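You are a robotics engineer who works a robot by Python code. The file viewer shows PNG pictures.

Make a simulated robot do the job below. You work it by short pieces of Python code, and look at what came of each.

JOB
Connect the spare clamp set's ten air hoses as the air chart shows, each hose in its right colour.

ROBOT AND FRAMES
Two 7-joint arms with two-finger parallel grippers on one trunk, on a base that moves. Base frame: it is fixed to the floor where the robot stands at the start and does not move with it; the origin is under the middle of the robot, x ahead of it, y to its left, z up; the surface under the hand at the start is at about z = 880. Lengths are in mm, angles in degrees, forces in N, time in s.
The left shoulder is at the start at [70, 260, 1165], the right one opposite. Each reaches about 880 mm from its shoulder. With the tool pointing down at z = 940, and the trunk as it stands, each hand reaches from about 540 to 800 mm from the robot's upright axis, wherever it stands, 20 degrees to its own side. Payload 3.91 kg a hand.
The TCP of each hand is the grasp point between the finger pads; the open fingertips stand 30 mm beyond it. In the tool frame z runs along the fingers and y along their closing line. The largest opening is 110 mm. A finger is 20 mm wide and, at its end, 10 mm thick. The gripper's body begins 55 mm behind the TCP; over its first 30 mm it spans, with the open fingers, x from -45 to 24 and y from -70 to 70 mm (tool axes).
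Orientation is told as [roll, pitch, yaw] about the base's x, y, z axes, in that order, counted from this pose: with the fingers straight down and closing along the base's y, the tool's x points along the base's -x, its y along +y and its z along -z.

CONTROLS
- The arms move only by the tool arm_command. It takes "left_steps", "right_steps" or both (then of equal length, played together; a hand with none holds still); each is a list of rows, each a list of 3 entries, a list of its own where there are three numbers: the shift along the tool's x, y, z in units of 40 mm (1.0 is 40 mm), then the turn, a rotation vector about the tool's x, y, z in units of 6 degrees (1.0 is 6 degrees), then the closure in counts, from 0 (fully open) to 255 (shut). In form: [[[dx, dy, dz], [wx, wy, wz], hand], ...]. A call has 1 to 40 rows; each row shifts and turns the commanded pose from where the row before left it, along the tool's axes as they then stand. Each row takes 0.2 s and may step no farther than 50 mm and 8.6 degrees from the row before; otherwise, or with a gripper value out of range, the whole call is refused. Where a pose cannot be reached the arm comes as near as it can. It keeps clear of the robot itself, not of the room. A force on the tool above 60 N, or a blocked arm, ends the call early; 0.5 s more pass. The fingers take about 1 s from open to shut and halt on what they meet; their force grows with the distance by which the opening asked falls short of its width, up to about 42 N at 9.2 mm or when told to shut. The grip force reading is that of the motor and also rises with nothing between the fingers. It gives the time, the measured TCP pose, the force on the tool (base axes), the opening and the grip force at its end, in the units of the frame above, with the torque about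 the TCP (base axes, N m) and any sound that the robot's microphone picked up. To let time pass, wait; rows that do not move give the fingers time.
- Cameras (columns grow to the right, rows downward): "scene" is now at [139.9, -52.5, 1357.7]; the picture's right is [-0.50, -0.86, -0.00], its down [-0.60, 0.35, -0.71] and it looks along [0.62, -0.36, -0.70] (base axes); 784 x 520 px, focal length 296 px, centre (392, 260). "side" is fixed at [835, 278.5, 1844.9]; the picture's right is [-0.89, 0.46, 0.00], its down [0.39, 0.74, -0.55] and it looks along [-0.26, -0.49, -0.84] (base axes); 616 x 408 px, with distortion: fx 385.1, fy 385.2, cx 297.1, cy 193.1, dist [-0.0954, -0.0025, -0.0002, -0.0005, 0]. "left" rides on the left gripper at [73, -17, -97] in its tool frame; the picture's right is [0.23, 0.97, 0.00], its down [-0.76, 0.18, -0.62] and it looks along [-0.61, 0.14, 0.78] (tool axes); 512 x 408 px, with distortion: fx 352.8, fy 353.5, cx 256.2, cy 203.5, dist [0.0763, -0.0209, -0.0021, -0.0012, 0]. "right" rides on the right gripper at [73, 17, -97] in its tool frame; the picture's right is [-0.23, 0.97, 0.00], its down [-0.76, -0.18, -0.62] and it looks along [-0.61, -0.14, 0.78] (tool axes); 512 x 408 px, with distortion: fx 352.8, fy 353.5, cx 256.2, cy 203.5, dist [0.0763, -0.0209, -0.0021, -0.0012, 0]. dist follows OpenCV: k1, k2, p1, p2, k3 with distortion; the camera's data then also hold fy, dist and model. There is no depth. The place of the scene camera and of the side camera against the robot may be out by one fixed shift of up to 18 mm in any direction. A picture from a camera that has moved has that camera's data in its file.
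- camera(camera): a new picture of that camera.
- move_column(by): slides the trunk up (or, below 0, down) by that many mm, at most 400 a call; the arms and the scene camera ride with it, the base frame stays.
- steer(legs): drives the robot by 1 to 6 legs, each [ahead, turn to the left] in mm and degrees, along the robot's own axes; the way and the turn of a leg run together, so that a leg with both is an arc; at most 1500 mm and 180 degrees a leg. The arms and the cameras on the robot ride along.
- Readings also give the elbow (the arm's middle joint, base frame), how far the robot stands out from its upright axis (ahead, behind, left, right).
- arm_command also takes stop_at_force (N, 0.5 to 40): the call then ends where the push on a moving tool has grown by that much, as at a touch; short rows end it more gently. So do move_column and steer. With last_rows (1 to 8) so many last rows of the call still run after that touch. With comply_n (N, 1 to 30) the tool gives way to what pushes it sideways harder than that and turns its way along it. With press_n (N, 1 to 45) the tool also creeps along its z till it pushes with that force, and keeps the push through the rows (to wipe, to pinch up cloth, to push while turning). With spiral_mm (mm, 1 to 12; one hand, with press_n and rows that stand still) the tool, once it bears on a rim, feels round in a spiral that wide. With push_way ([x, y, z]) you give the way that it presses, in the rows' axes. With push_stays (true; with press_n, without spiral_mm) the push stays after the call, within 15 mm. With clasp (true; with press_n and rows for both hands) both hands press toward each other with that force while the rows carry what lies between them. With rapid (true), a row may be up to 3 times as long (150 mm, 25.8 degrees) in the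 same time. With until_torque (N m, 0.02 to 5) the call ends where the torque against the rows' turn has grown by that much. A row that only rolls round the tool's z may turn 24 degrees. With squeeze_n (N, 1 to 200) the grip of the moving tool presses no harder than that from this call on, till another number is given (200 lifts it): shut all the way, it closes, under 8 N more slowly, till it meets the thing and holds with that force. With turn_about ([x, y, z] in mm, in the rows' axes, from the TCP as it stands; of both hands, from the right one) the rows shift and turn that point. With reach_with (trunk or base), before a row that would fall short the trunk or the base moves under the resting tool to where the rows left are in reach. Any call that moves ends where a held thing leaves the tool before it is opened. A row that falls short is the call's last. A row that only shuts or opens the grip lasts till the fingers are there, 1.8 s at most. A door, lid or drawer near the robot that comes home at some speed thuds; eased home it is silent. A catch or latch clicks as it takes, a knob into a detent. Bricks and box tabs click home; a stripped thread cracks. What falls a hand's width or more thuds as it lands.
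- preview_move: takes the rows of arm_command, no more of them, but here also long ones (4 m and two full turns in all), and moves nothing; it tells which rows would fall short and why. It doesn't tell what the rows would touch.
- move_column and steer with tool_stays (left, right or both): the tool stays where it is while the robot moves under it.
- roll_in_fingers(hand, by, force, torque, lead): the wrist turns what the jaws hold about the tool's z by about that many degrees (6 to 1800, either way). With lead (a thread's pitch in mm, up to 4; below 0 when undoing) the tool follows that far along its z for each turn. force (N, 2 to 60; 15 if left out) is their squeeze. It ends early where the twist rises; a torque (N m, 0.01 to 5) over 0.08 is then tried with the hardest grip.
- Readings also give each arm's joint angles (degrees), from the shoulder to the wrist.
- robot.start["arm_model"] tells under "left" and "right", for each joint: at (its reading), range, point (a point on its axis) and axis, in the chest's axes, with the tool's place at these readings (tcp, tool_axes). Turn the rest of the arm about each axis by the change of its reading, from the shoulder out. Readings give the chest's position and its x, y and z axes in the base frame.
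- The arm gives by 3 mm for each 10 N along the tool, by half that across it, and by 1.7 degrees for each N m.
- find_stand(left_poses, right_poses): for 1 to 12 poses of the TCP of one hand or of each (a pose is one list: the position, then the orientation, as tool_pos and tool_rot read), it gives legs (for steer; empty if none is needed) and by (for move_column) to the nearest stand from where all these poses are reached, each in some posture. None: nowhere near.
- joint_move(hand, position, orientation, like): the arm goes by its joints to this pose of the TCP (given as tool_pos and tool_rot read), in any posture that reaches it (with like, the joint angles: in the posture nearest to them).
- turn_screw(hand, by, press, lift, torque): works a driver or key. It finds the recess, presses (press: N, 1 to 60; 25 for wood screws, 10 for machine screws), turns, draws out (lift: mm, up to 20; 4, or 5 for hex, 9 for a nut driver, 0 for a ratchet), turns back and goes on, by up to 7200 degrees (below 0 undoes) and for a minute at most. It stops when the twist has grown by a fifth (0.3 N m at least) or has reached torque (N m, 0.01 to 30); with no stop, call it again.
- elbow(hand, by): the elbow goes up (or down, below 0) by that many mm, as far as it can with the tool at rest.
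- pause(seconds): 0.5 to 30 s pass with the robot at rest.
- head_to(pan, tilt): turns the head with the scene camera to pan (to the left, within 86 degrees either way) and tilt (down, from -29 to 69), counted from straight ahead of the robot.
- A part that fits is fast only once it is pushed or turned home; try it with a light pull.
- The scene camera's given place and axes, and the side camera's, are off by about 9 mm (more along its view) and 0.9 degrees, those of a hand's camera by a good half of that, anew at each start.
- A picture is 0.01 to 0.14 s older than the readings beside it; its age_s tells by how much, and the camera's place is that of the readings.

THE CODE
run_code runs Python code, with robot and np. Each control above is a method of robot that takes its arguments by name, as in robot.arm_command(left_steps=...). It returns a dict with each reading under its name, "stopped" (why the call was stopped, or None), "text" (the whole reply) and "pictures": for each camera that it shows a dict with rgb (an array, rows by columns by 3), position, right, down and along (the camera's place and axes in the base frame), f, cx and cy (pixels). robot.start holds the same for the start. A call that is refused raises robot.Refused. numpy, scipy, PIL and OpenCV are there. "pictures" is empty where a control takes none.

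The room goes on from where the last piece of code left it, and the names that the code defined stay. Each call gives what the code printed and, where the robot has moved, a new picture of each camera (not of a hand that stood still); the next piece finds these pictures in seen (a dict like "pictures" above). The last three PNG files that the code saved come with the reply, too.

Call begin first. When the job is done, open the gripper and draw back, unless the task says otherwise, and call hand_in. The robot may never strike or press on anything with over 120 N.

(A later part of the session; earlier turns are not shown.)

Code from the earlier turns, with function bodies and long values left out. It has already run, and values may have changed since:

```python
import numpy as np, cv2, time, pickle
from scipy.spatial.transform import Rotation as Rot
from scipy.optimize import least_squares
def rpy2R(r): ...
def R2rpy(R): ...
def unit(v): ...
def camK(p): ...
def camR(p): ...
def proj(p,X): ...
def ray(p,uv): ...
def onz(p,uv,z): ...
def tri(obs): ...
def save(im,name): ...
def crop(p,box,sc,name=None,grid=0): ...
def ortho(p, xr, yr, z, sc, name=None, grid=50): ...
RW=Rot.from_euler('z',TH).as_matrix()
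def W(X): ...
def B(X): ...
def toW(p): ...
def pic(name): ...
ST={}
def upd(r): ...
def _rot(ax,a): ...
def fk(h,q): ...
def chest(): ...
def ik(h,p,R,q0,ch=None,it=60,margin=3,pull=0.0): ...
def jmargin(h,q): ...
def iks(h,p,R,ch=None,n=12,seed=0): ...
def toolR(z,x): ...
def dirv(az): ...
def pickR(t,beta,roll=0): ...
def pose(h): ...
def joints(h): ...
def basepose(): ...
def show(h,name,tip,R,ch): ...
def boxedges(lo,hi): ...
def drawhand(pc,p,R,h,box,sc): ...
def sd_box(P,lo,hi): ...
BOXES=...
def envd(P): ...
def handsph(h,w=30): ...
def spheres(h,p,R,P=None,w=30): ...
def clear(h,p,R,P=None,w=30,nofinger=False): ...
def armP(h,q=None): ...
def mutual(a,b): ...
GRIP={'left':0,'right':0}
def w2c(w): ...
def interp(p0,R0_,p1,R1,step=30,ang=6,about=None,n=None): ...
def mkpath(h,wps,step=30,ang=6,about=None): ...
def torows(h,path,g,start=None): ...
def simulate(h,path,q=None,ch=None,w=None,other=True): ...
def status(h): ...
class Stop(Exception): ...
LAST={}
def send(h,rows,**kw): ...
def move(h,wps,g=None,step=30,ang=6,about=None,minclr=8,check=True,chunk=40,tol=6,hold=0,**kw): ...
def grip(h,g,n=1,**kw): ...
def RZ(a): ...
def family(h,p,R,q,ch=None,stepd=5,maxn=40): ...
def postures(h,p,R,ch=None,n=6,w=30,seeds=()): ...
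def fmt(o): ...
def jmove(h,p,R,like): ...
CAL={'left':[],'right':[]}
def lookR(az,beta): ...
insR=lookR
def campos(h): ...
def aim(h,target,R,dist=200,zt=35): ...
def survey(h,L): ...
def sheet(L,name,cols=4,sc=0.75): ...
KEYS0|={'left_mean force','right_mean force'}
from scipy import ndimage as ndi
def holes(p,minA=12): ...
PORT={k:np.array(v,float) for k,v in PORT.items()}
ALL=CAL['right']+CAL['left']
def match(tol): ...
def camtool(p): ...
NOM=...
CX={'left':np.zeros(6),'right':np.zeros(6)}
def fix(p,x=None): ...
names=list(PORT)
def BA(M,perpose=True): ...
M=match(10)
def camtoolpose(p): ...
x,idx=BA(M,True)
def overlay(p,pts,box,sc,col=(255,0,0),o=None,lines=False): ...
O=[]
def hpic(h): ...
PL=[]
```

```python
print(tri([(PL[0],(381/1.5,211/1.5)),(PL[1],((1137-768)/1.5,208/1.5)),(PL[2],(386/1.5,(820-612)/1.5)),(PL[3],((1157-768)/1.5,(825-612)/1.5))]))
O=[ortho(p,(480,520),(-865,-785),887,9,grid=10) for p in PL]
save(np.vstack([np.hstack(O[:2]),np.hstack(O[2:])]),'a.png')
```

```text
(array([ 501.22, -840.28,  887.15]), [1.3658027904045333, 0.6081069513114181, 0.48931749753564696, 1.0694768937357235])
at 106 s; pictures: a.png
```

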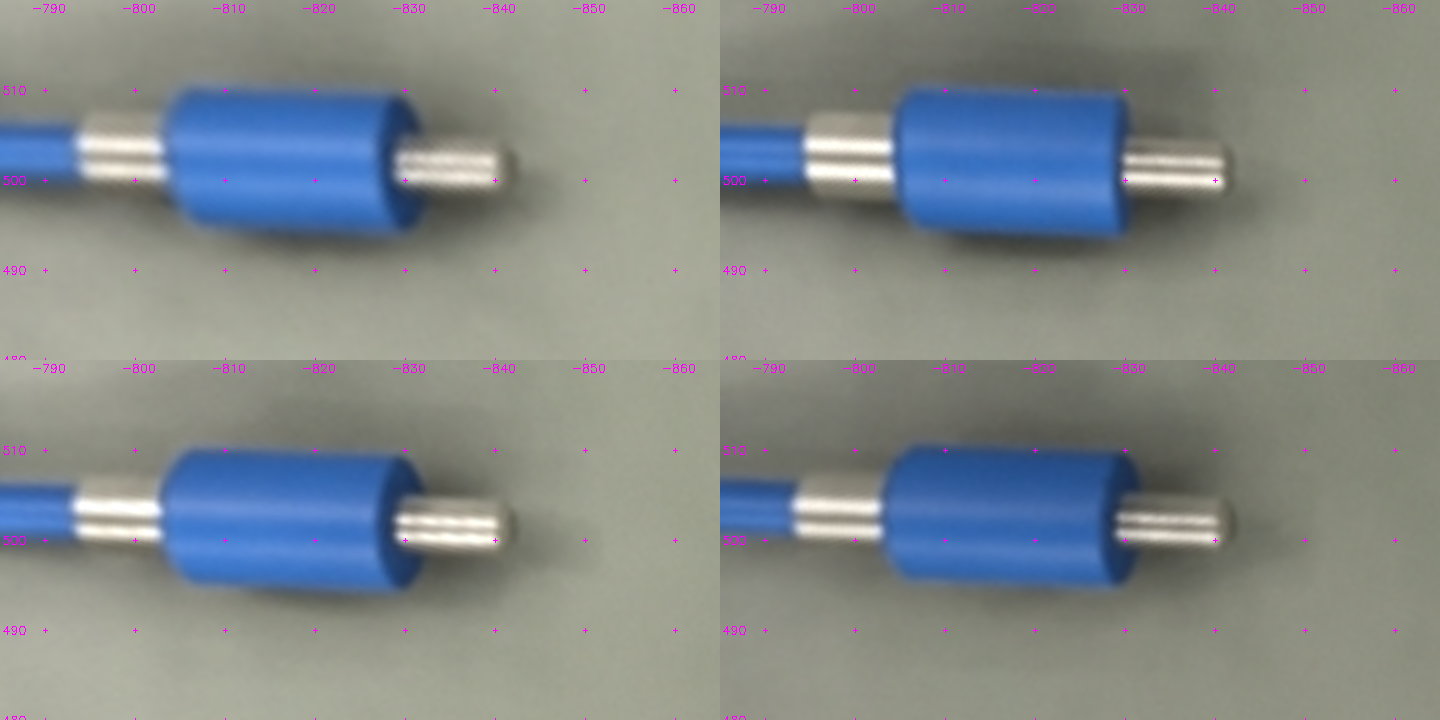

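```python
move('right',[((600,-830,1080),insR(-100,15)),((640,-830,1150),insR(-100,35))]);print(status('right'))
S={k:toW(v) for k,v in seen.items()}
for be in (0,10,-10):
    R=insR(90,be);p=np.array([492,-440,883])-R[:,2]*30
    print(be,clear('left',p,R),[fmt(o) for o in postures('left',p,R,n=4,seeds=[joints('left')])[:1]])
wp=[((700,-420,1200),insR(90,10)),((560,-450,1080),insR(90,0)),((492,-440,980),insR(90,0))]
print(simulate('left',mkpath('left',wp)))
```

```text
right: p=[ 639.5 -826.9 1149.9] z=[ 0.1   0.57 -0.82] x=[-0.14 -0.81 -0.58] F=[-0.3 -0.2  0.7] w=109.9 gf=0.1 q=[ 100.   76. -109.  123.  -52.   16.   59.] elb=[  414. -1109.  1410.] clr=(150.1, 'body', 'mailer')
0 (3.0, 'finger', 'table') ['jm=13 clr=68 q=[  78.  -10. -134.  116.  -56.  -28.  122.] elb=[ 653. -314. 1301.]']
10 (2.9, 'finger', 'table') ['jm=21 clr=13 q=[  71.    5. -126.  120.  -54.  -38.  107.] elb=[ 649. -223. 1259.]']
-10 (2.9, 'finger', 'table') ['jm=9 clr=72 q=[  72.  -12. -125.  109.  -75.  -22.  125.] elb=[ 637. -333. 1267.]']
{'err': np.float64(0.0), 'clr': (46.7, 'cam', 'chart', 21), 'mut': (297.9, 'j5', 'finger', 21), 'jm': 12, 'q': array([  80.,   -6., -120.,  126.,  -71.,  -25.,  131.]), 'elbow': array([ 662., -296., 1321.])}
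at 109 s; pictures: scene, right, side
```

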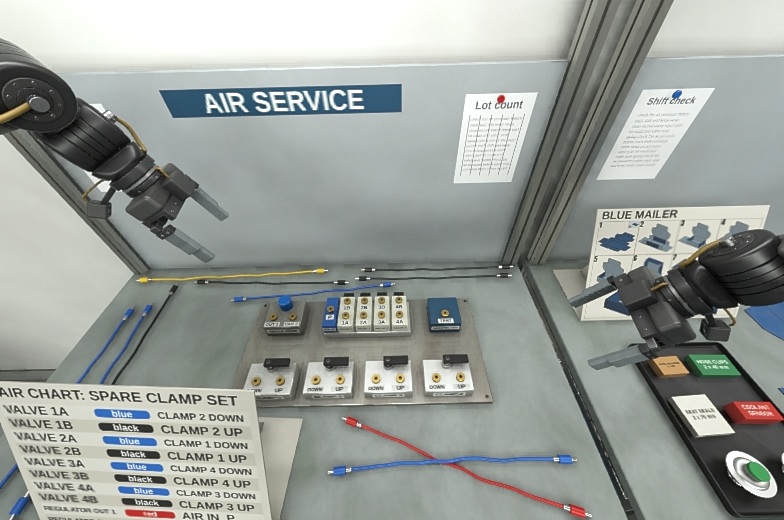

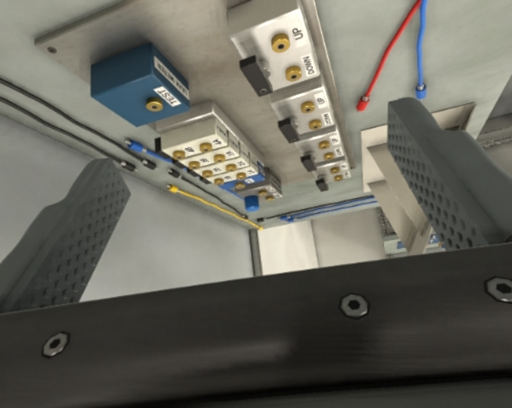

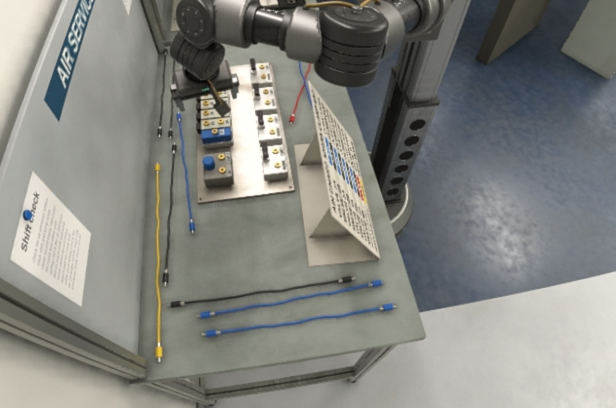

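```python
for w_ in wp:
    move('left',[w_],g=w2c(40),minclr=25,hold=1);print(status('left'))
pl=hpic('left')
ortho(pl,(450,540),(-480,-330),885,8,'a.png',grid=10);
```

```text
left: p=[ 700.6 -421.6 1199.5] z=[ 0.   -0.18 -0.98] x=[-0.01  0.98 -0.18] F=[0.4 0.3 0.6] w=40.3 gf=0.1 q=[ 107.   18. -100.  110.  -69.   12.   95.] elb=[ 650. -147. 1494.] clr=(154.0, 'body', 'chart')
left: p=[ 559.6 -450.6 1083.5] z=[-0.  0. -1.] x=[0. 1. 0.] F=[-0.7  0.4 -0.7] w=40.3 gf=0.1 q=[  99.   -1. -110.  127.  -69.   -5.  126.] elb=[ 670. -267. 1436.] clr=(54.5, 'cam', 'chart')
left: p=[ 491.8 -439.   978.6] z=[-0.   -0.01 -1.  ] x=[ 0.    1.   -0.01] F=[ 0.   0.6 -0.9] w=40.3 gf=0.0 q=[  83.   -7. -122.  127.  -68.  -24.  131.] elb=[ 666. -303. 1334.] clr=(44.9, 'cam', 'chart')
at 116 s; pictures: scene, left, side, a.png
```

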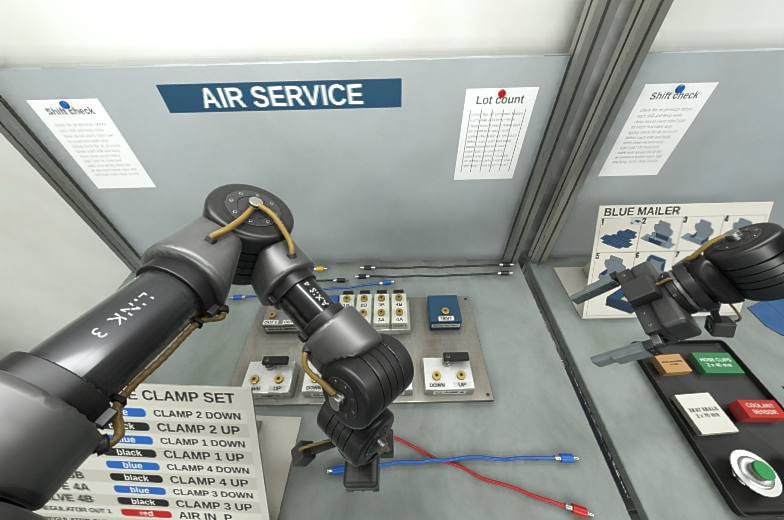

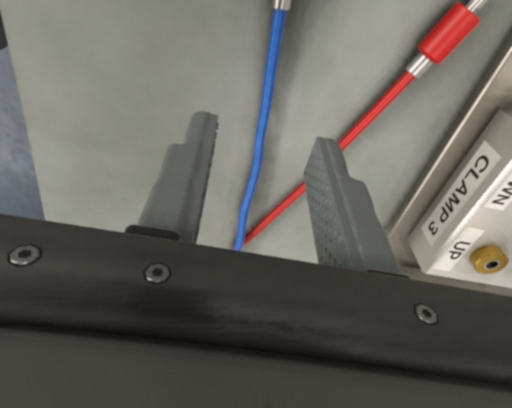

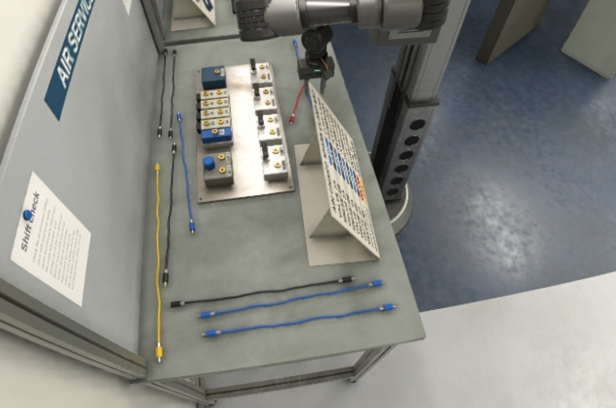

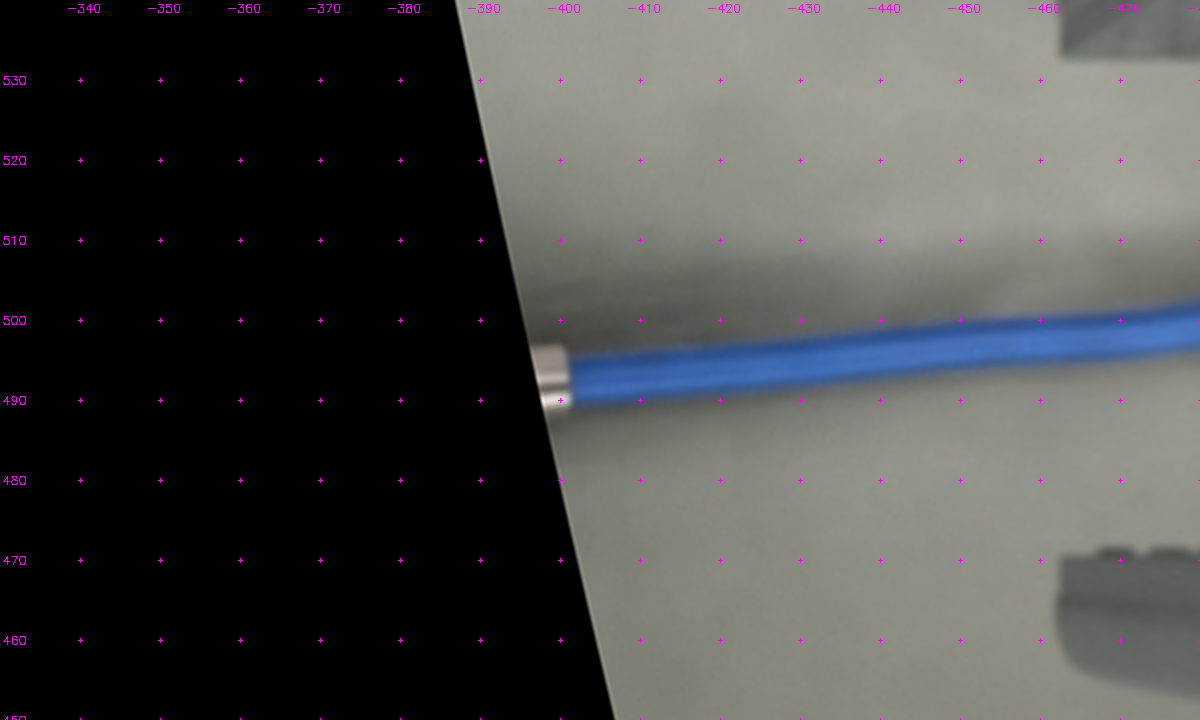

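```python
R=insR(94.5,0)
move('left',[((494.2,-425,922),R)],g=w2c(24),minclr=20,hold=1);print(status('left'))
r=move('left',[((494.2,-425,905),R)],step=2,stop_at_force=4);print(r['stopped'],status('left'))
```

```text
left: p=[ 492.8 -427.4  922.3] z=[-0. -0. -1.] x=[-0.08  1.    0.  ] F=[0.3 0.1 0.2] w=24.2 gf=0.0 q=[  76.   -4. -127.  120.  -64.  -30.  127.] elb=[ 656. -283. 1282.] clr=(33.8, 'cam', 'chart')
   >> ["stopped in row 9 (left hand): the force on the tool changed by as much as was asked; the commanded pose now lies on the row's line, as far along as the tool got"]
stopped in row 9 (left hand): the force on the tool changed by as much as was asked; the commanded pose now lies on the row's line, as far along as the tool got left: p=[ 495.4 -423.6  909.9] z=[-0. -0. -1.] x=[-0.08  1.    0.  ] F=[ 0.2 -0.3  0.4] w=24.0 gf=0.0 q=[  75.   -3. -128.  118.  -63.  -30.  124.] elb=[ 652. -273. 1272.] clr=(30.0, 'cam', 'chart')
at 119 s; pictures: scene, left, side
```

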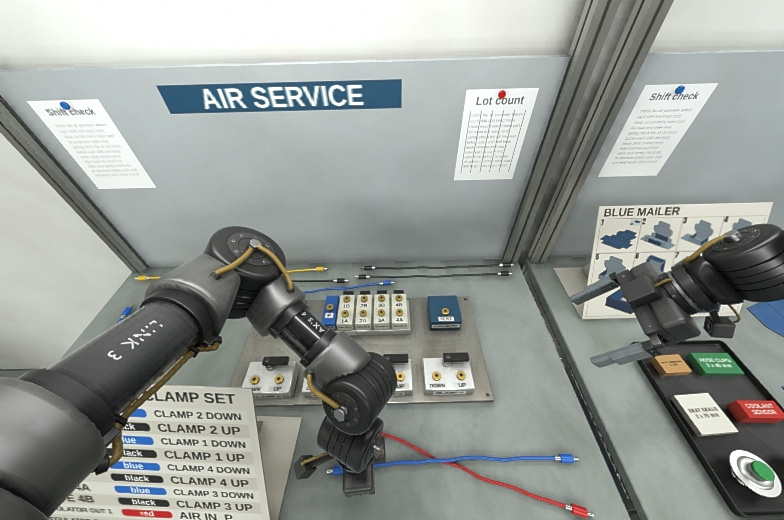

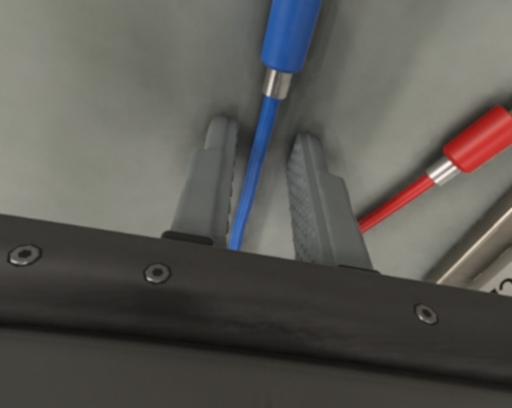

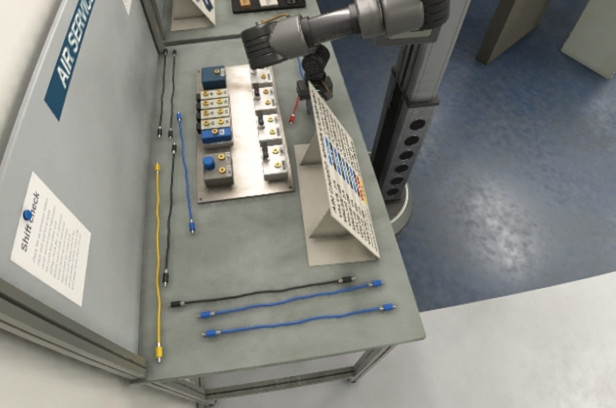

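```python
lib7=r'''
EST={}
def rpose(h): return W(ST[h+'_tool_pos']), RW.T@rpy2R(ST[h+'_tool_rot'])
def pose(h): return EST[h]
def resync():
    for h in ('left','right'): EST[h]=rpose(h)
def blend(h,pred,gain=0.25):
    p,R=pred;pr,Rr=rpose(h);rv=Rot.from_matrix(R.T@Rr).as_rotvec()
    if np.linalg.norm(pr-p)>4.5 or np.linalg.norm(rv)>0.02: gain=1
    EST[h]=(p+gain*(pr-p),R@Rot.from_rotvec(gain*rv).as_matrix())
def applyrows(h,rows):
    p,R=EST[h]
    for d,w,g in rows: p=p+R@(np.array(d)*40);R=R@Rot.from_rotvec(np.radians(np.array(w)*6)).as_matrix()
    return p,R
LOG=[]
def report(r):
    LAST['r']=r
    ex=[l for l in r['text'].split('\n') if l.split(':')[0] not in KEYS0]
    if ex: print('   >>',ex);LOG.append((ST['time'],ex))
def send2(rows,gain=0.25,**kw):
    r=upd(robot.arm_command(**{h+'_steps':v for h,v in rows.items()},**kw));report(r)
    for h in ('left','right'):
        if h in rows:
            if r['stopped'] or 'press_n' in kw or 'comply_n' in kw: EST[h]=rpose(h)
            else: blend(h,applyrows(h,rows[h]),gain)
        else: blend(h,EST[h],0)
    return r
def send(h,rows,**kw): return send2({h:rows},**kw)
def rel(h,d,n=None,step=3,hold=0,**kw):
    p,R=pose(h);d=np.array(d,float);n=n or max(1,int(np.ceil(np.linalg.norm(d)/step)))
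    return send(h,[[(R.T@d/40/n).tolist(),[0,0,0],GRIP[h]]]*n+[[[0,0,0],[0,0,0],GRIP[h]]]*hold,gain=0,**kw)
def hpic(h):
    p=pic(h);p['hand']=h;p['tool_r']=rpose(h);p['tool_c']=camtoolpose(p);p['tool']=pose(h);p['w']=ST[h+'_gripper_width'];p['q']=joints(h);return fix(p)
def jmove(h,p,R,like):
    r=upd(robot.joint_move(hand=h,position=B(p).tolist(),orientation=R2rpy(RW@R).tolist(),like=[float(a) for a in like]));report(r)
    blend(h,(np.array(p,float),R));return r
def drive(legs,**kw):
    r=upd(robot.steer(legs=legs,**kw));report(r);resync();print('base',basepose());return r
def column(by,**kw):
    r=upd(robot.move_column(by=by,**kw));report(r);resync();return r
def force(h): return W(LAST['r'].get(h+'_mean force',ST[h+'_wrist_force']))
'''
open('lib7.py','w').write(lib7); exec(lib7)
resync()
rel('left',(-1,0,1))
grip('left',255,n=5);print(status('left'))
p,R=pose('left')
move('left',[(p+[10,-30,120],R)],step=20);print(status('left'))
```

```text
left: p=[ 494.5 -423.8  910.9] z=[-0. -0. -1.] x=[-0.08  1.   -0.  ] F=[0.3 0.3 1.1] w=4.7 gf=42.0 q=[  75.   -4. -128.  118.  -64.  -31.  124.] elb=[ 653. -280. 1275.] clr=(30.2, 'cam', 'chart')
left: p=[ 504.9 -454.4 1030.8] z=[ 0. -0. -1.] x=[-0.08  1.   -0.  ] F=[ 0.3  0.1 -0.5] w=4.7 gf=41.6 q=[  91.   -8. -115.  130.  -70.  -16.  140.] elb=[ 668. -309. 1382.] clr=(67.4, 'cam', 'chart')
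at 123 s; pictures: scene, left, side
```

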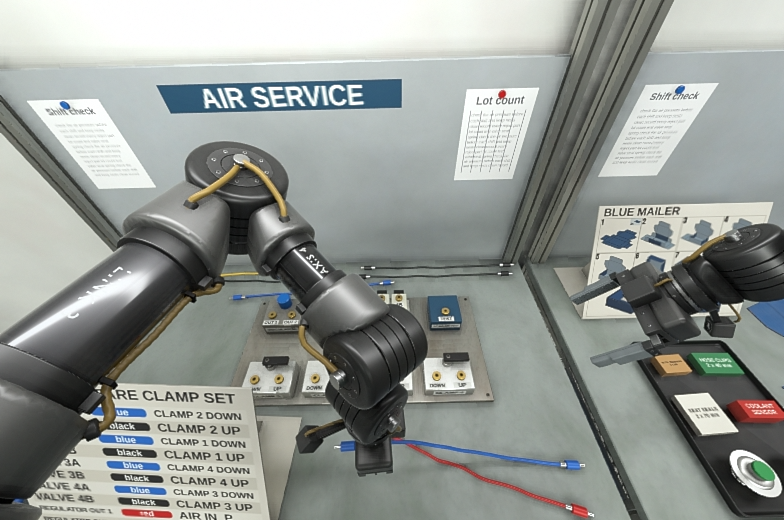

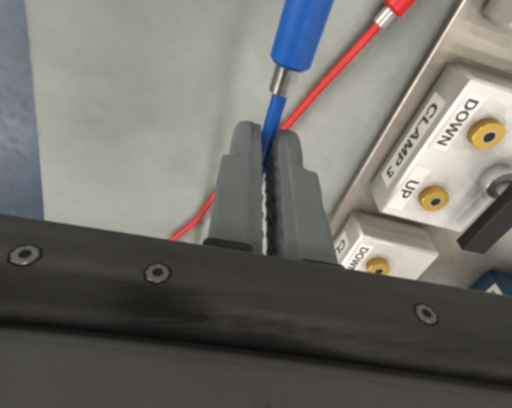

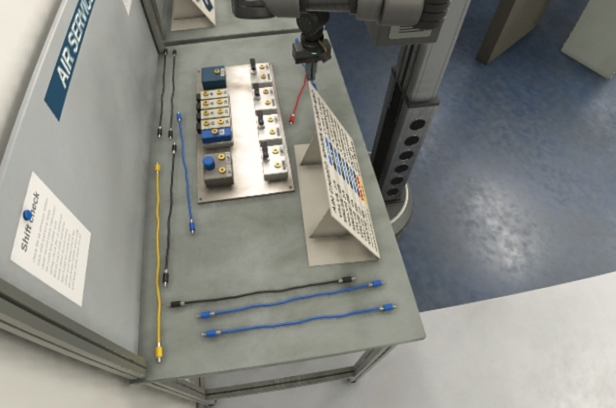

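```python
move('left',[((580,-440,1180),insR(94.5,0)),((620,-380,1300),insR(94.5,5))],step=20,hold=3);print(status('left'))
```

```text
left: p=[ 619.3 -380.3 1300.3] z=[ 0.01 -0.09 -1.  ] x=[-0.08  0.99 -0.09] F=[0.3 0.5 0.1] w=4.7 gf=42.4 q=[126.  22. -98. 127. -68.  28. 114.] elb=[ 594. -117. 1602.] clr=(198.7, 'body', 'chart')
at 128 s; pictures: scene, left, side
```

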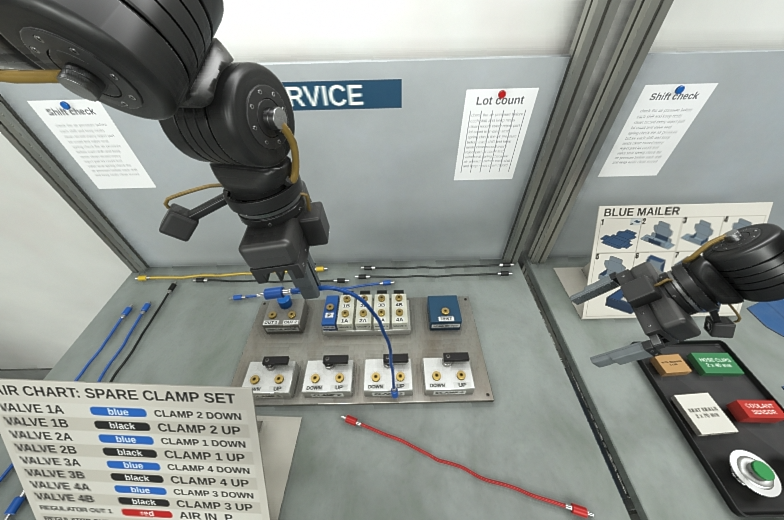

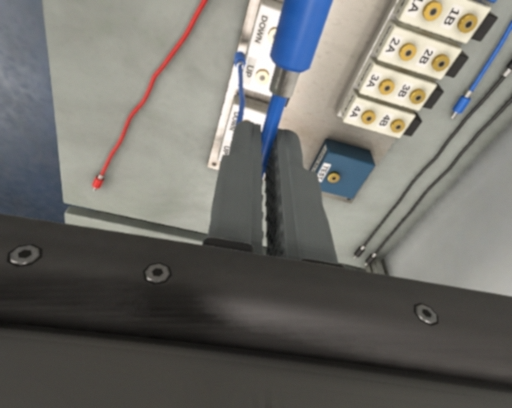

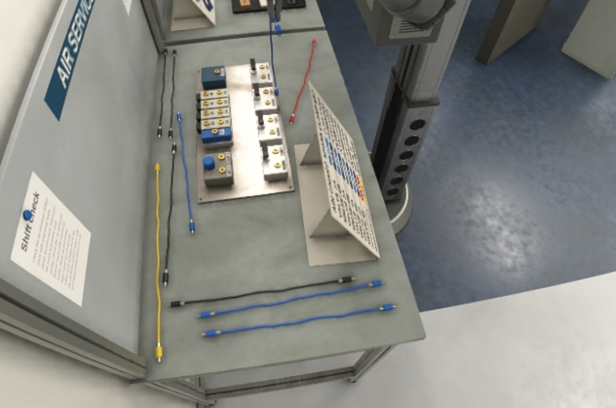

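```python
def scenecal(p,guess=None,tol=7):
    # refine scene/side camera pose from visible ports
    return p
sc=pic('scene');pl=hpic('left');pr=hpic('right')
print(tri([(sc,(394,397)),(pl,(239,58))]))
save(np.hstack([crop(sc,(250,250,450,420),4,grid=20),crop(pl,(180,0,350,170),4,grid=20)]),'a.png');crop(pr,(0,0,512,408),2,'b.png',grid=50);
```

```text
(array([ 619.02, -491.81,  922.4 ]), [1.577105408537665, 2.6030681899523174])
at 128 s; pictures: a.png, b.png
```

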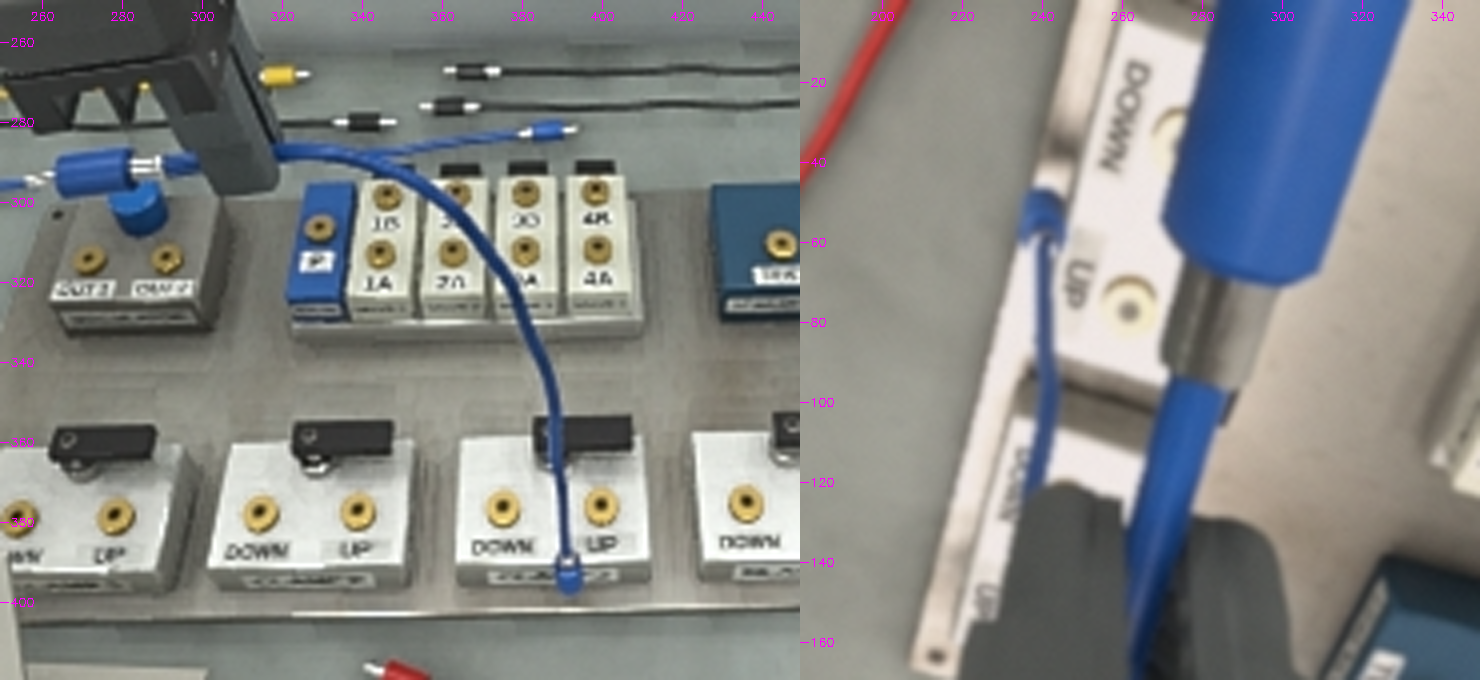

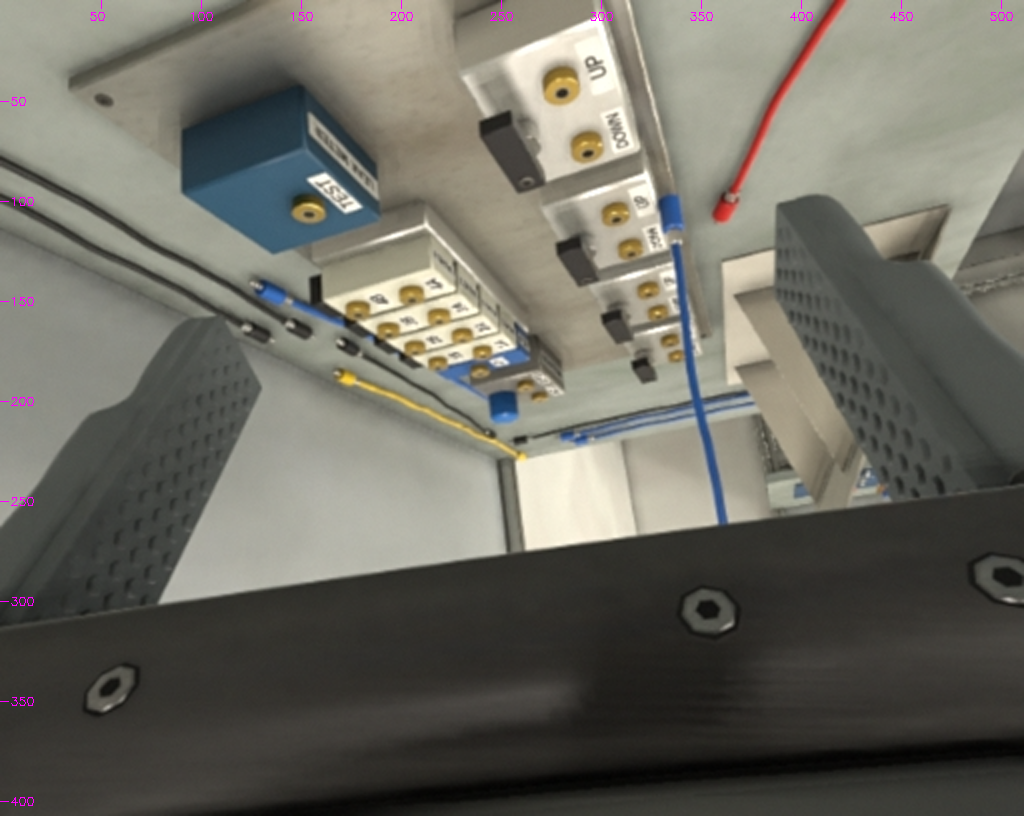

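```python
def RY(a): return Rot.from_euler('y',a,degrees=True).as_matrix()
def RX(a): return Rot.from_euler('x',a,degrees=True).as_matrix()
for p in [(680,-400,1400),(740,-400,1400)]:
  for ry in (0,-30,-50):
    for be in (5,20):
        R=RY(ry)@insR(94,be);print(p,ry,be,simulate('left',mkpath('left',[(p,R)])))
```

```text
(680, -400, 1400) 0 5 {'err': np.float64(0.0), 'clr': (225.4, 'body', 'chart', 0), 'mut': (418.7, 'body', 'body', 0), 'jm': 8, 'q': array([ 135.,   16., -101.,  103.,  -76.,   42.,   94.]), 'elbow': array([ 564., -153., 1648.])}
(680, -400, 1400) 0 20 {'err': np.float64(0.0), 'clr': (222.9, 'body', 'chart', 0), 'mut': (423.6, 'body', 'body', 0), 'jm': 16, 'q': array([130.,  27., -95., 110., -66.,  37., 100.]), 'elbow': array([ 569.,  -84., 1612.])}
(680, -400, 1400) -30 5 {'err': np.float64(0.0), 'clr': (210.7, 'body', 'chart', 0), 'mut': (415.1, 'body', 'upper', 3), 'jm': 10, 'q': array([139.,  18., -96., 125., -74.,  12., 113.]), 'elbow': array([ 543., -142., 1666.])}
(680, -400, 1400) -30 20 {'err': np.float64(0.0), 'clr': (209.0, 'body', 'chart', 0), 'mut': (419.1, 'body', 'body', 0), 'jm': 14, 'q': array([133.,  29., -92., 130., -66.,   6., 109.]), 'elbow': array([ 550.,  -74., 1627.])}
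(680, -400, 1400) -50 5 {'err': np.float64(0.0), 'clr': (204.2, 'body', 'chart', 0), 'mut': (397.0, 'j5', 'upper', 8), 'jm': 4, 'q': array([142.,  12., -98., 139., -80.,  -8., 131.]), 'elbow': array([ 534., -181., 1683.])}
(680, -400, 1400) -50 20 {'err': np.float64(0.0), 'clr': (203.0, 'body', 'chart', 0), 'mut': (417.0, 'body', 'body', 0), 'jm': 1, 'q': array([ 143.,   23., -105.,  143.,  -61.,  -19.,  118.]), 'elbow': array([ 519., -109., 1673.])}
(740, -400, 1400) 0 5 {'err': np.float64(0.0), 'clr': (217.8, 'body', 'chart', 0), 'mut': (417.0, 'body', 'body', 0), 'jm': 7, 'q': array([ 134.,   11., -108.,   88.,  -77.,   44.,   80.]), 'elbow': array([ 577., -184., 1643.])}
(740, -400, 1400) 0 20 {'err': np.float64(0.0), 'clr': (216.2, 'body', 'chart', 0), 'mut': (420.3, 'body', 'body', 0), 'jm': 16, 'q': array([ 128.,   23., -101.,   96.,  -68.,   39.,   88.]), 'elbow': array([ 583., -111., 1610.])}
(740, -400, 1400) -30 5 {'err': np.float64(0.0), 'clr': (211.9, 'body', 'chart', 0), 'mut': (415.2, 'body', 'body', 0), 'jm': 11, 'q': array([ 135.,   17., -101.,  114.,  -73.,   10.,  101.]), 'elbow': array([ 561., -145., 1649.])}
(740, -400, 1400) -30 20 {'err': np.float64(0.0), 'clr': (210.1, 'body', 'chart', 0), 'mut': (418.9, 'body', 'body', 0), 'jm': 16, 'q': array([130.,  28., -96., 119., -64.,   5.,  96.]), 'elbow': array([ 566.,  -77., 1611.])}
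(740, -400, 1400) -50 5 {'err': np.float64(0.0), 'clr': (204.9, 'body', 'chart', 0), 'mut': (412.2, 'body', 'body', 5), 'jm': 7, 'q': array([ 136.,   15., -102.,  128.,  -77.,  -13.,  116.]), 'elbow': array([ 559., -162., 1656.])}
(740, -400, 1400) -50 20 {'err': np.float64(0.0), 'clr': (203.6, 'body', 'chart', 0), 'mut': (416.8, 'body', 'body', 0), 'jm': 12, 'q': array([130.,  27., -97., 132., -67., -20., 102.]), 'elbow': array([ 569.,  -82., 1611.])}
at 128 s; pictures: none, as the robot has not moved
```

```python
move('left',[((620,-390,1380),insR(94,10)),((700,-410,1410),insR(94,10))],step=15,hold=3);print(status('left'))
GP=np.array([4,0,24.]);BETA=38
R=insR(-100,BETA);G=np.array([705,-520,1035.])
p=G-R@GP-R[:,2]*70
move('right',[(p,R)],g=w2c(50),hold=2);print(status('right'))
v1=hpic('right');sc=pic('scene')
crop(v1,(0,0,512,300),2.5,'a.png',grid=50);
```

```text
left: p=[ 700.  -410.2 1410.1] z=[ 0.01 -0.17 -0.98] x=[-0.07  0.98 -0.17] F=[ 0.  -0.4 -0.3] w=4.7 gf=41.6 q=[ 136.   16. -105.   99.  -69.   43.   93.] elb=[ 560. -153. 1652.] clr=(270.8, 'body', 'wall')
right: p=[ 695.1 -574.  1111.7] z=[ 0.11  0.61 -0.79] x=[-0.14 -0.78 -0.61] F=[0.4 0.3 0.1] w=50.2 gf=0.1 q=[  91.   37. -107.  119.  -37.   -6.   86.] elb=[ 618. -956. 1386.] clr=(157.2, 'cam', 'levers')
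at 135 s; pictures: scene, right, left, side, a.png
```

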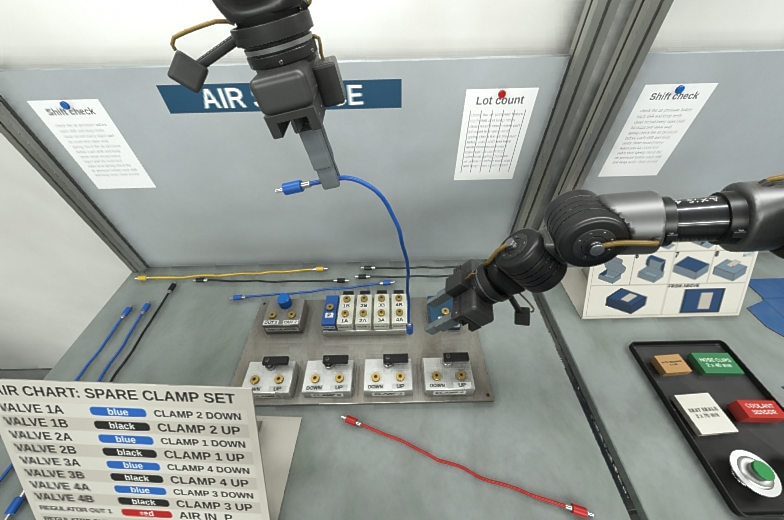

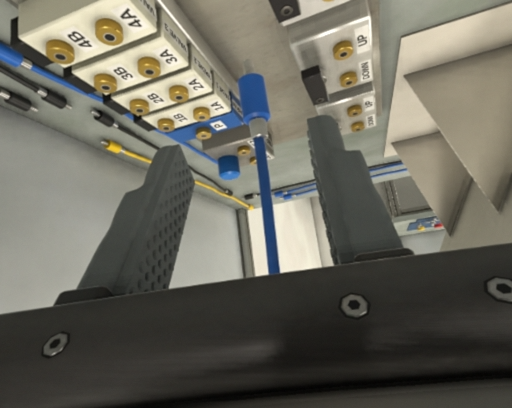

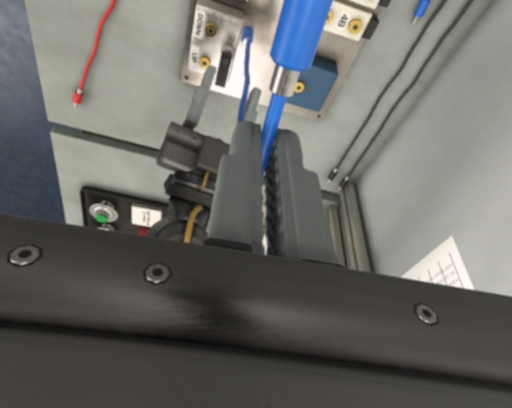

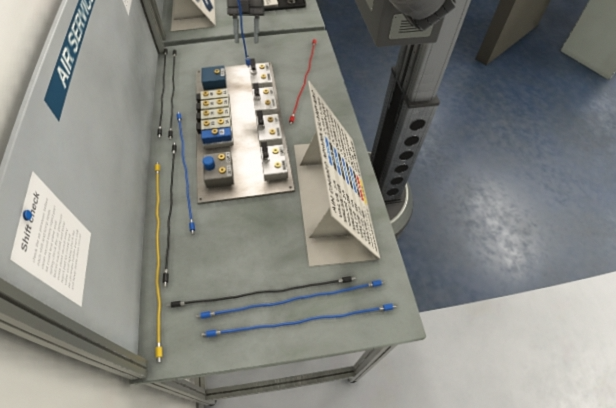

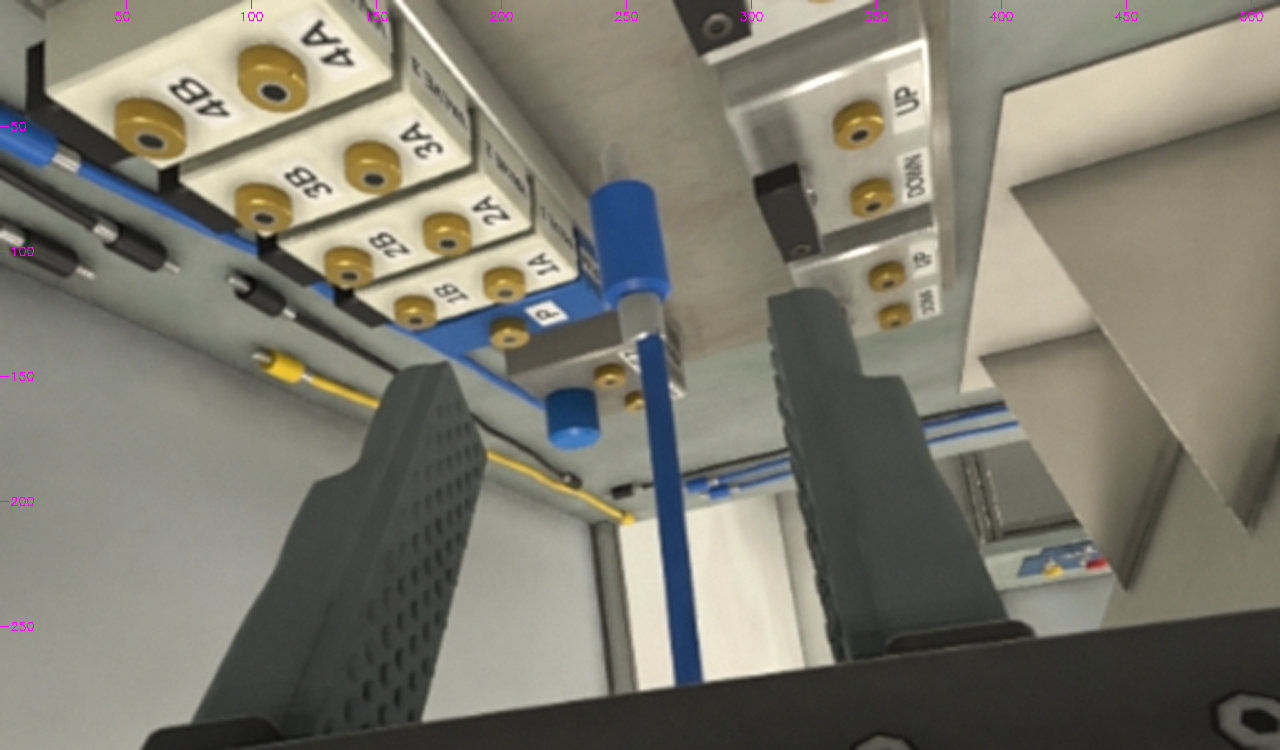

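```python
lib8=r'''
PB=dict(r=7.5,s0=12.,s1=36.)
def score(p,col):
    key='_s'+col
    if key not in p:
        im=cv2.GaussianBlur(p['rgb'].astype(np.float32),(0,0),0.6);r,g,b=im[...,0],im[...,1],im[...,2];sm=r+g+b+30
        if col=='blue': s_=np.clip(((b-r)/sm-0.05)/0.2,0,1)
        elif col=='red': s_=np.clip(((r-g)/sm-0.1)/0.25,0,1)
        elif col=='yellow': s_=np.clip((((r+g)/2-b)/sm-0.08)/0.2,0,1)
        else: s_=np.clip((95-np.maximum(np.maximum(r,g),b))/45,0,1)
        p[key]=s_.astype(np.float32)
    return p[key]
def samp(im,uv):
    sh=uv.shape[:-1];u=uv.reshape(-1,2)
    if im.ndim==2: return ndi.map_coordinates(im,[u[:,1],u[:,0]],order=1,mode='nearest').reshape(sh)
    return np.stack([ndi.map_coordinates(im[...,c].astype(np.float32),[u[:,1],u[:,0]],order=1,mode='nearest') for c in range(3)],-1).reshape(sh+(3,))
def cylsil(C,T,a,r,s0,s1,ns=14,na=14):
    w=C-T;h=w@a;e1=w-h*a;d=np.linalg.norm(e1);e1=e1/d;e2=np.cross(a,e1);ph=np.arccos(min(r/d,.99))
    def P(s_,t): return T+np.outer(s_,a)+r*(np.outer(np.cos(t),e1)+np.outer(np.sin(t),e2))
    ss=np.linspace(s0+1.5,s1-1.5,ns);X=[];X2=[]
    for sg in(1,-1): X.append(P(ss,np.full(ns,sg*ph)));X2.append(P(ss+.2,np.full(ns,sg*ph)))
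    if na:
        for s_,facing in((s0,h<s0),(s1,h>s1)):
            k=np.linspace(-.68,.68,na);t=np.pi+k*(np.pi-ph) if facing else k*ph
            X.append(P(np.full(na,s_),t));X2.append(P(np.full(na,s_),t+.02))
    return np.vstack(X),np.vstack(X2)
def cylhull(p,T,a,r,s0,s1):
    e1=unit(np.cross(a,[.3,.5,.81]));e2=np.cross(a,e1);t=np.linspace(0,2*np.pi,32,endpoint=False);ring=r*(np.outer(np.cos(t),e1)+np.outer(np.sin(t),e2))
    return cv2.convexHull(proj(p,np.vstack([T+a*s0+ring,T+a*s1+ring])).astype(np.float32))
def fingerhide(p,X,pad=1.0):
    hid=np.zeros(len(X),bool)
    for (t,R),w in p.get('hands',[]):
        c=(p['position']-t)@R;D=(X-t)@R-c
        for lo,hi in[((-10-pad,w/2+1.2-pad,-55),(10+pad,w/2+16,30+pad)),((-10-pad,-w/2-16,-55),(10+pad,-w/2-1.2+pad,30+pad)),((-45,-70,-85),(24,70,-55))]:
            with np.errstate(divide='ignore',invalid='ignore'):
                t0=(np.array(lo)-c)/D;t1=(np.array(hi)-c)/D
            tn=np.minimum(t0,t1).max(1);tf=np.maximum(t0,t1).min(1);hid|=(tn<tf)&(tn<1.0)&(tf>0)
    return hid
def plugcontour(p,T,a):
    X,X2=cylsil(p['position'],T,a,PB['r'],PB['s0'],PB['s1']);uv=proj(p,X);d=proj(p,X2)-uv;n=np.stack([d[:,1],-d[:,0]],1);n/=np.linalg.norm(n,axis=1)[:,None]+1e-12
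    c=proj(p,T+a*24)[0];n*=np.sign(((uv-c)*n).sum(1))[:,None]
    H,W_=p['rgb'].shape[:2];ok=(uv[:,0]>3)&(uv[:,0]<W_-4)&(uv[:,1]>3)&(uv[:,1]<H-4)&~fingerhide(p,X)
    h=(p['position']-T)@a
    for r,s0,s1,front in[(3,0,12,h<14),(4.5,36,48,h>34),(3,48,70,h>34)]:
        if front:
            hl=cylhull(p,T,a,r,s0,s1);ok&=np.array([cv2.pointPolygonTest(hl,(float(u),float(v)),True)<-1.5 for u,v in uv])
    return uv,n,ok
def edges(p,col,uv,n,k):
    if k>2:
        t=np.arange(-k-2,k+2.01,0.5);pr=samp(score(p,col),uv[:,None]+n[:,None]*t[None,:,None])
        g=(pr[:,:-8]+pr[:,2:-6]-pr[:,6:-2]-pr[:,8:])/2;tt=t[4:-4];j=(g*np.exp(-.3*(tt/k)**2)).argmax(1);gm=g[np.arange(len(j)),j]
        return tt[j],np.clip(gm*2,0,1)*(gm>0.15)
    t=np.arange(-2.25,2.26,0.25);pr=samp(p['rgb'],uv[:,None]+n[:,None]*t[None,:,None]);ci=pr[:,:3].mean(1);co=pr[:,-3:].mean(1);d=co-ci;L=np.linalg.norm(d,axis=1)
    f=np.clip(((pr-ci[:,None])*d[:,None]).sum(2)/(L[:,None]**2+1e-6),0,1);off=((1-f).mean(1)-.5)*4.75
    si=samp(score(p,col),uv-2*n);return off,np.clip((L-12)/40,0,1)*(si>0.3)
def fitplug(views,col,T,a,prior=None,sched=(12,8,6,4,3,2,2,2,2),sig=0.25,vsig=0.5):
    T=np.array(T,float);a=unit(a);nv=len(views);D=np.zeros((nv,3))
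    for k in sched:
        obs=[]
        for i,p in enumerate(views):
            uv,n,ok=plugcontour(p,T+D[i],a);off,w=edges(p,col,uv,n,k);obs.append((uv+n*off[:,None],n,w*ok))
        e1=unit(np.cross(a,[.3,.5,.81]));e2=np.cross(a,e1);c0=T+24*a
        def un(x):
            a2=unit(a+x[3]*e1*.02+x[4]*e2*.02);return c0+x[:3]-24*a2,a2
        def res(x):
            T2,a2=un(x);out=[];dd=x[5:].reshape(-1,3)
            for i,(p,(tg,n,w)) in enumerate(zip(views,obs)):
                uv=proj(p,cylsil(p['position'],T2+dd[i],a2,PB['r'],PB['s0'],PB['s1'])[0]);out.append(((uv-tg)*n).sum(1)*w/(sig if k<=2 else k/4))
            out.append((dd/np.array([p.get('sig',vsig) if nv>1 else .01 for p in views])[:,None]).ravel()*2)
            if prior is not None: out.append(np.ravel(prior(T2,a2))*2)
            return np.concatenate(out)
        nres=sum(len(o[2]) for o in obs)
        def loss(z):
            r=np.vstack([z,np.ones_like(z),np.zeros_like(z)]);zz=z[:nres];r[0,:nres]=np.log1p(zz);r[1,:nres]=1/(1+zz);r[2,:nres]=-1/(1+zz)**2;return r
        r=least_squares(res,np.r_[np.zeros(5),D.ravel()],loss=loss,max_nfev=15);T,a=un(r.x);D=r.x[5:].reshape(-1,3)
    w=np.concatenate([o[2] for o in obs]);e=np.abs(r.fun[:nres])[w>.3]*sig/w[w>.3]
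    return dict(T=T,a=a,n=[int((o[2]>.3).sum()) for o in obs],med=round(float(np.median(e)),2) if len(e) else 9,inl=round(float((e<0.7).mean()),2) if len(e) else 0,D=D)
def drawplug(p,T,a,half=55,size=400,pts=()):
    c=proj(p,T+20*a)[0];H,W_=p['rgb'].shape[:2];x0=int(np.clip(c[0]-half,0,W_-2*half));y0=int(np.clip(c[1]-half,0,H-2*half));sc=size/(2*half)
    o=crop(p,(x0,y0,x0+2*half,y0+2*half),sc)[:size,:size].copy()
    for r,s0,s1 in[(3,0,12),(PB['r'],PB['s0'],PB['s1']),(4.5,36,48)]:
        hl=(cylhull(p,T,a,r,s0,s1)[:,0]-[x0,y0]+.5)*sc;cv2.polylines(o,[(hl*16).astype(np.int32)],True,(0,255,0),1,cv2.LINE_AA,4)
    for X in pts: cv2.drawMarker(o,tuple(int(v) for v in (proj(p,X)[0]-[x0,y0]+.5)*sc),(255,0,255),cv2.MARKER_CROSS,11,1)
    return o
def hands(): return [(pose(h),ST[h+'_gripper_width']) for h in('left','right')]
def hpic(h):
    p=pic(h);p['hand']=h;p['tool_r']=rpose(h);p['tool_c']=camtoolpose(p);p['tool']=pose(h);p['w']=ST[h+'_gripper_width'];p['q']=joints(h);p['hands']=hands();return fix(p)
UP=np.array([0,0,1.])
def fs(f): return f"T={f['T'].round(1)} a={f['a'].round(3)} n={f['n']} med={f['med']} inl={f['inl']}"
'''
open('lib8.py','w').write(lib8); exec(lib8)
v1=hpic('right')
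c=v1['position']+ray(v1,(252,97))[0]*205
f1=fitplug([v1],'blue',c-24*UP,UP);print(fs(f1))
p,R=pose('right');R2=insR(-125,BETA);G=f1['T']+24*f1['a']
move('right',[(G-R2@GP-R2[:,2]*60,R2)],hold=2,step=15);v2=hpic('right')
f2=fitplug([v2],'blue',f1['T'],f1['a']);print(fs(f2))
f=fitplug([v1,v2],'blue',f1['T'],f1['a']);print(fs(f),f['D'])
save(np.hstack([drawplug(v,f['T']+d,f['a'],45,600) for v,d in zip([v1,v2],f['D'])]),'a.png')
```

```text
T=[ 718.4 -497.4 1014.8] a=[-0.22 -0.6   0.77] n=[46] med=0.14 inl=0.85
T=[ 723.7 -507.2 1024.5] a=[-0.55 -0.6   0.58] n=[46] med=0.33 inl=0.83
T=[ 713.6 -516.9 1018.5] a=[-0.06 -0.02  1.  ] n=[43, 42] med=0.23 inl=0.94 [[-0.89  0.08 -0.68]
 [ 0.89 -0.08  0.68]]
at 141 s; pictures: scene, right, side, a.png
```

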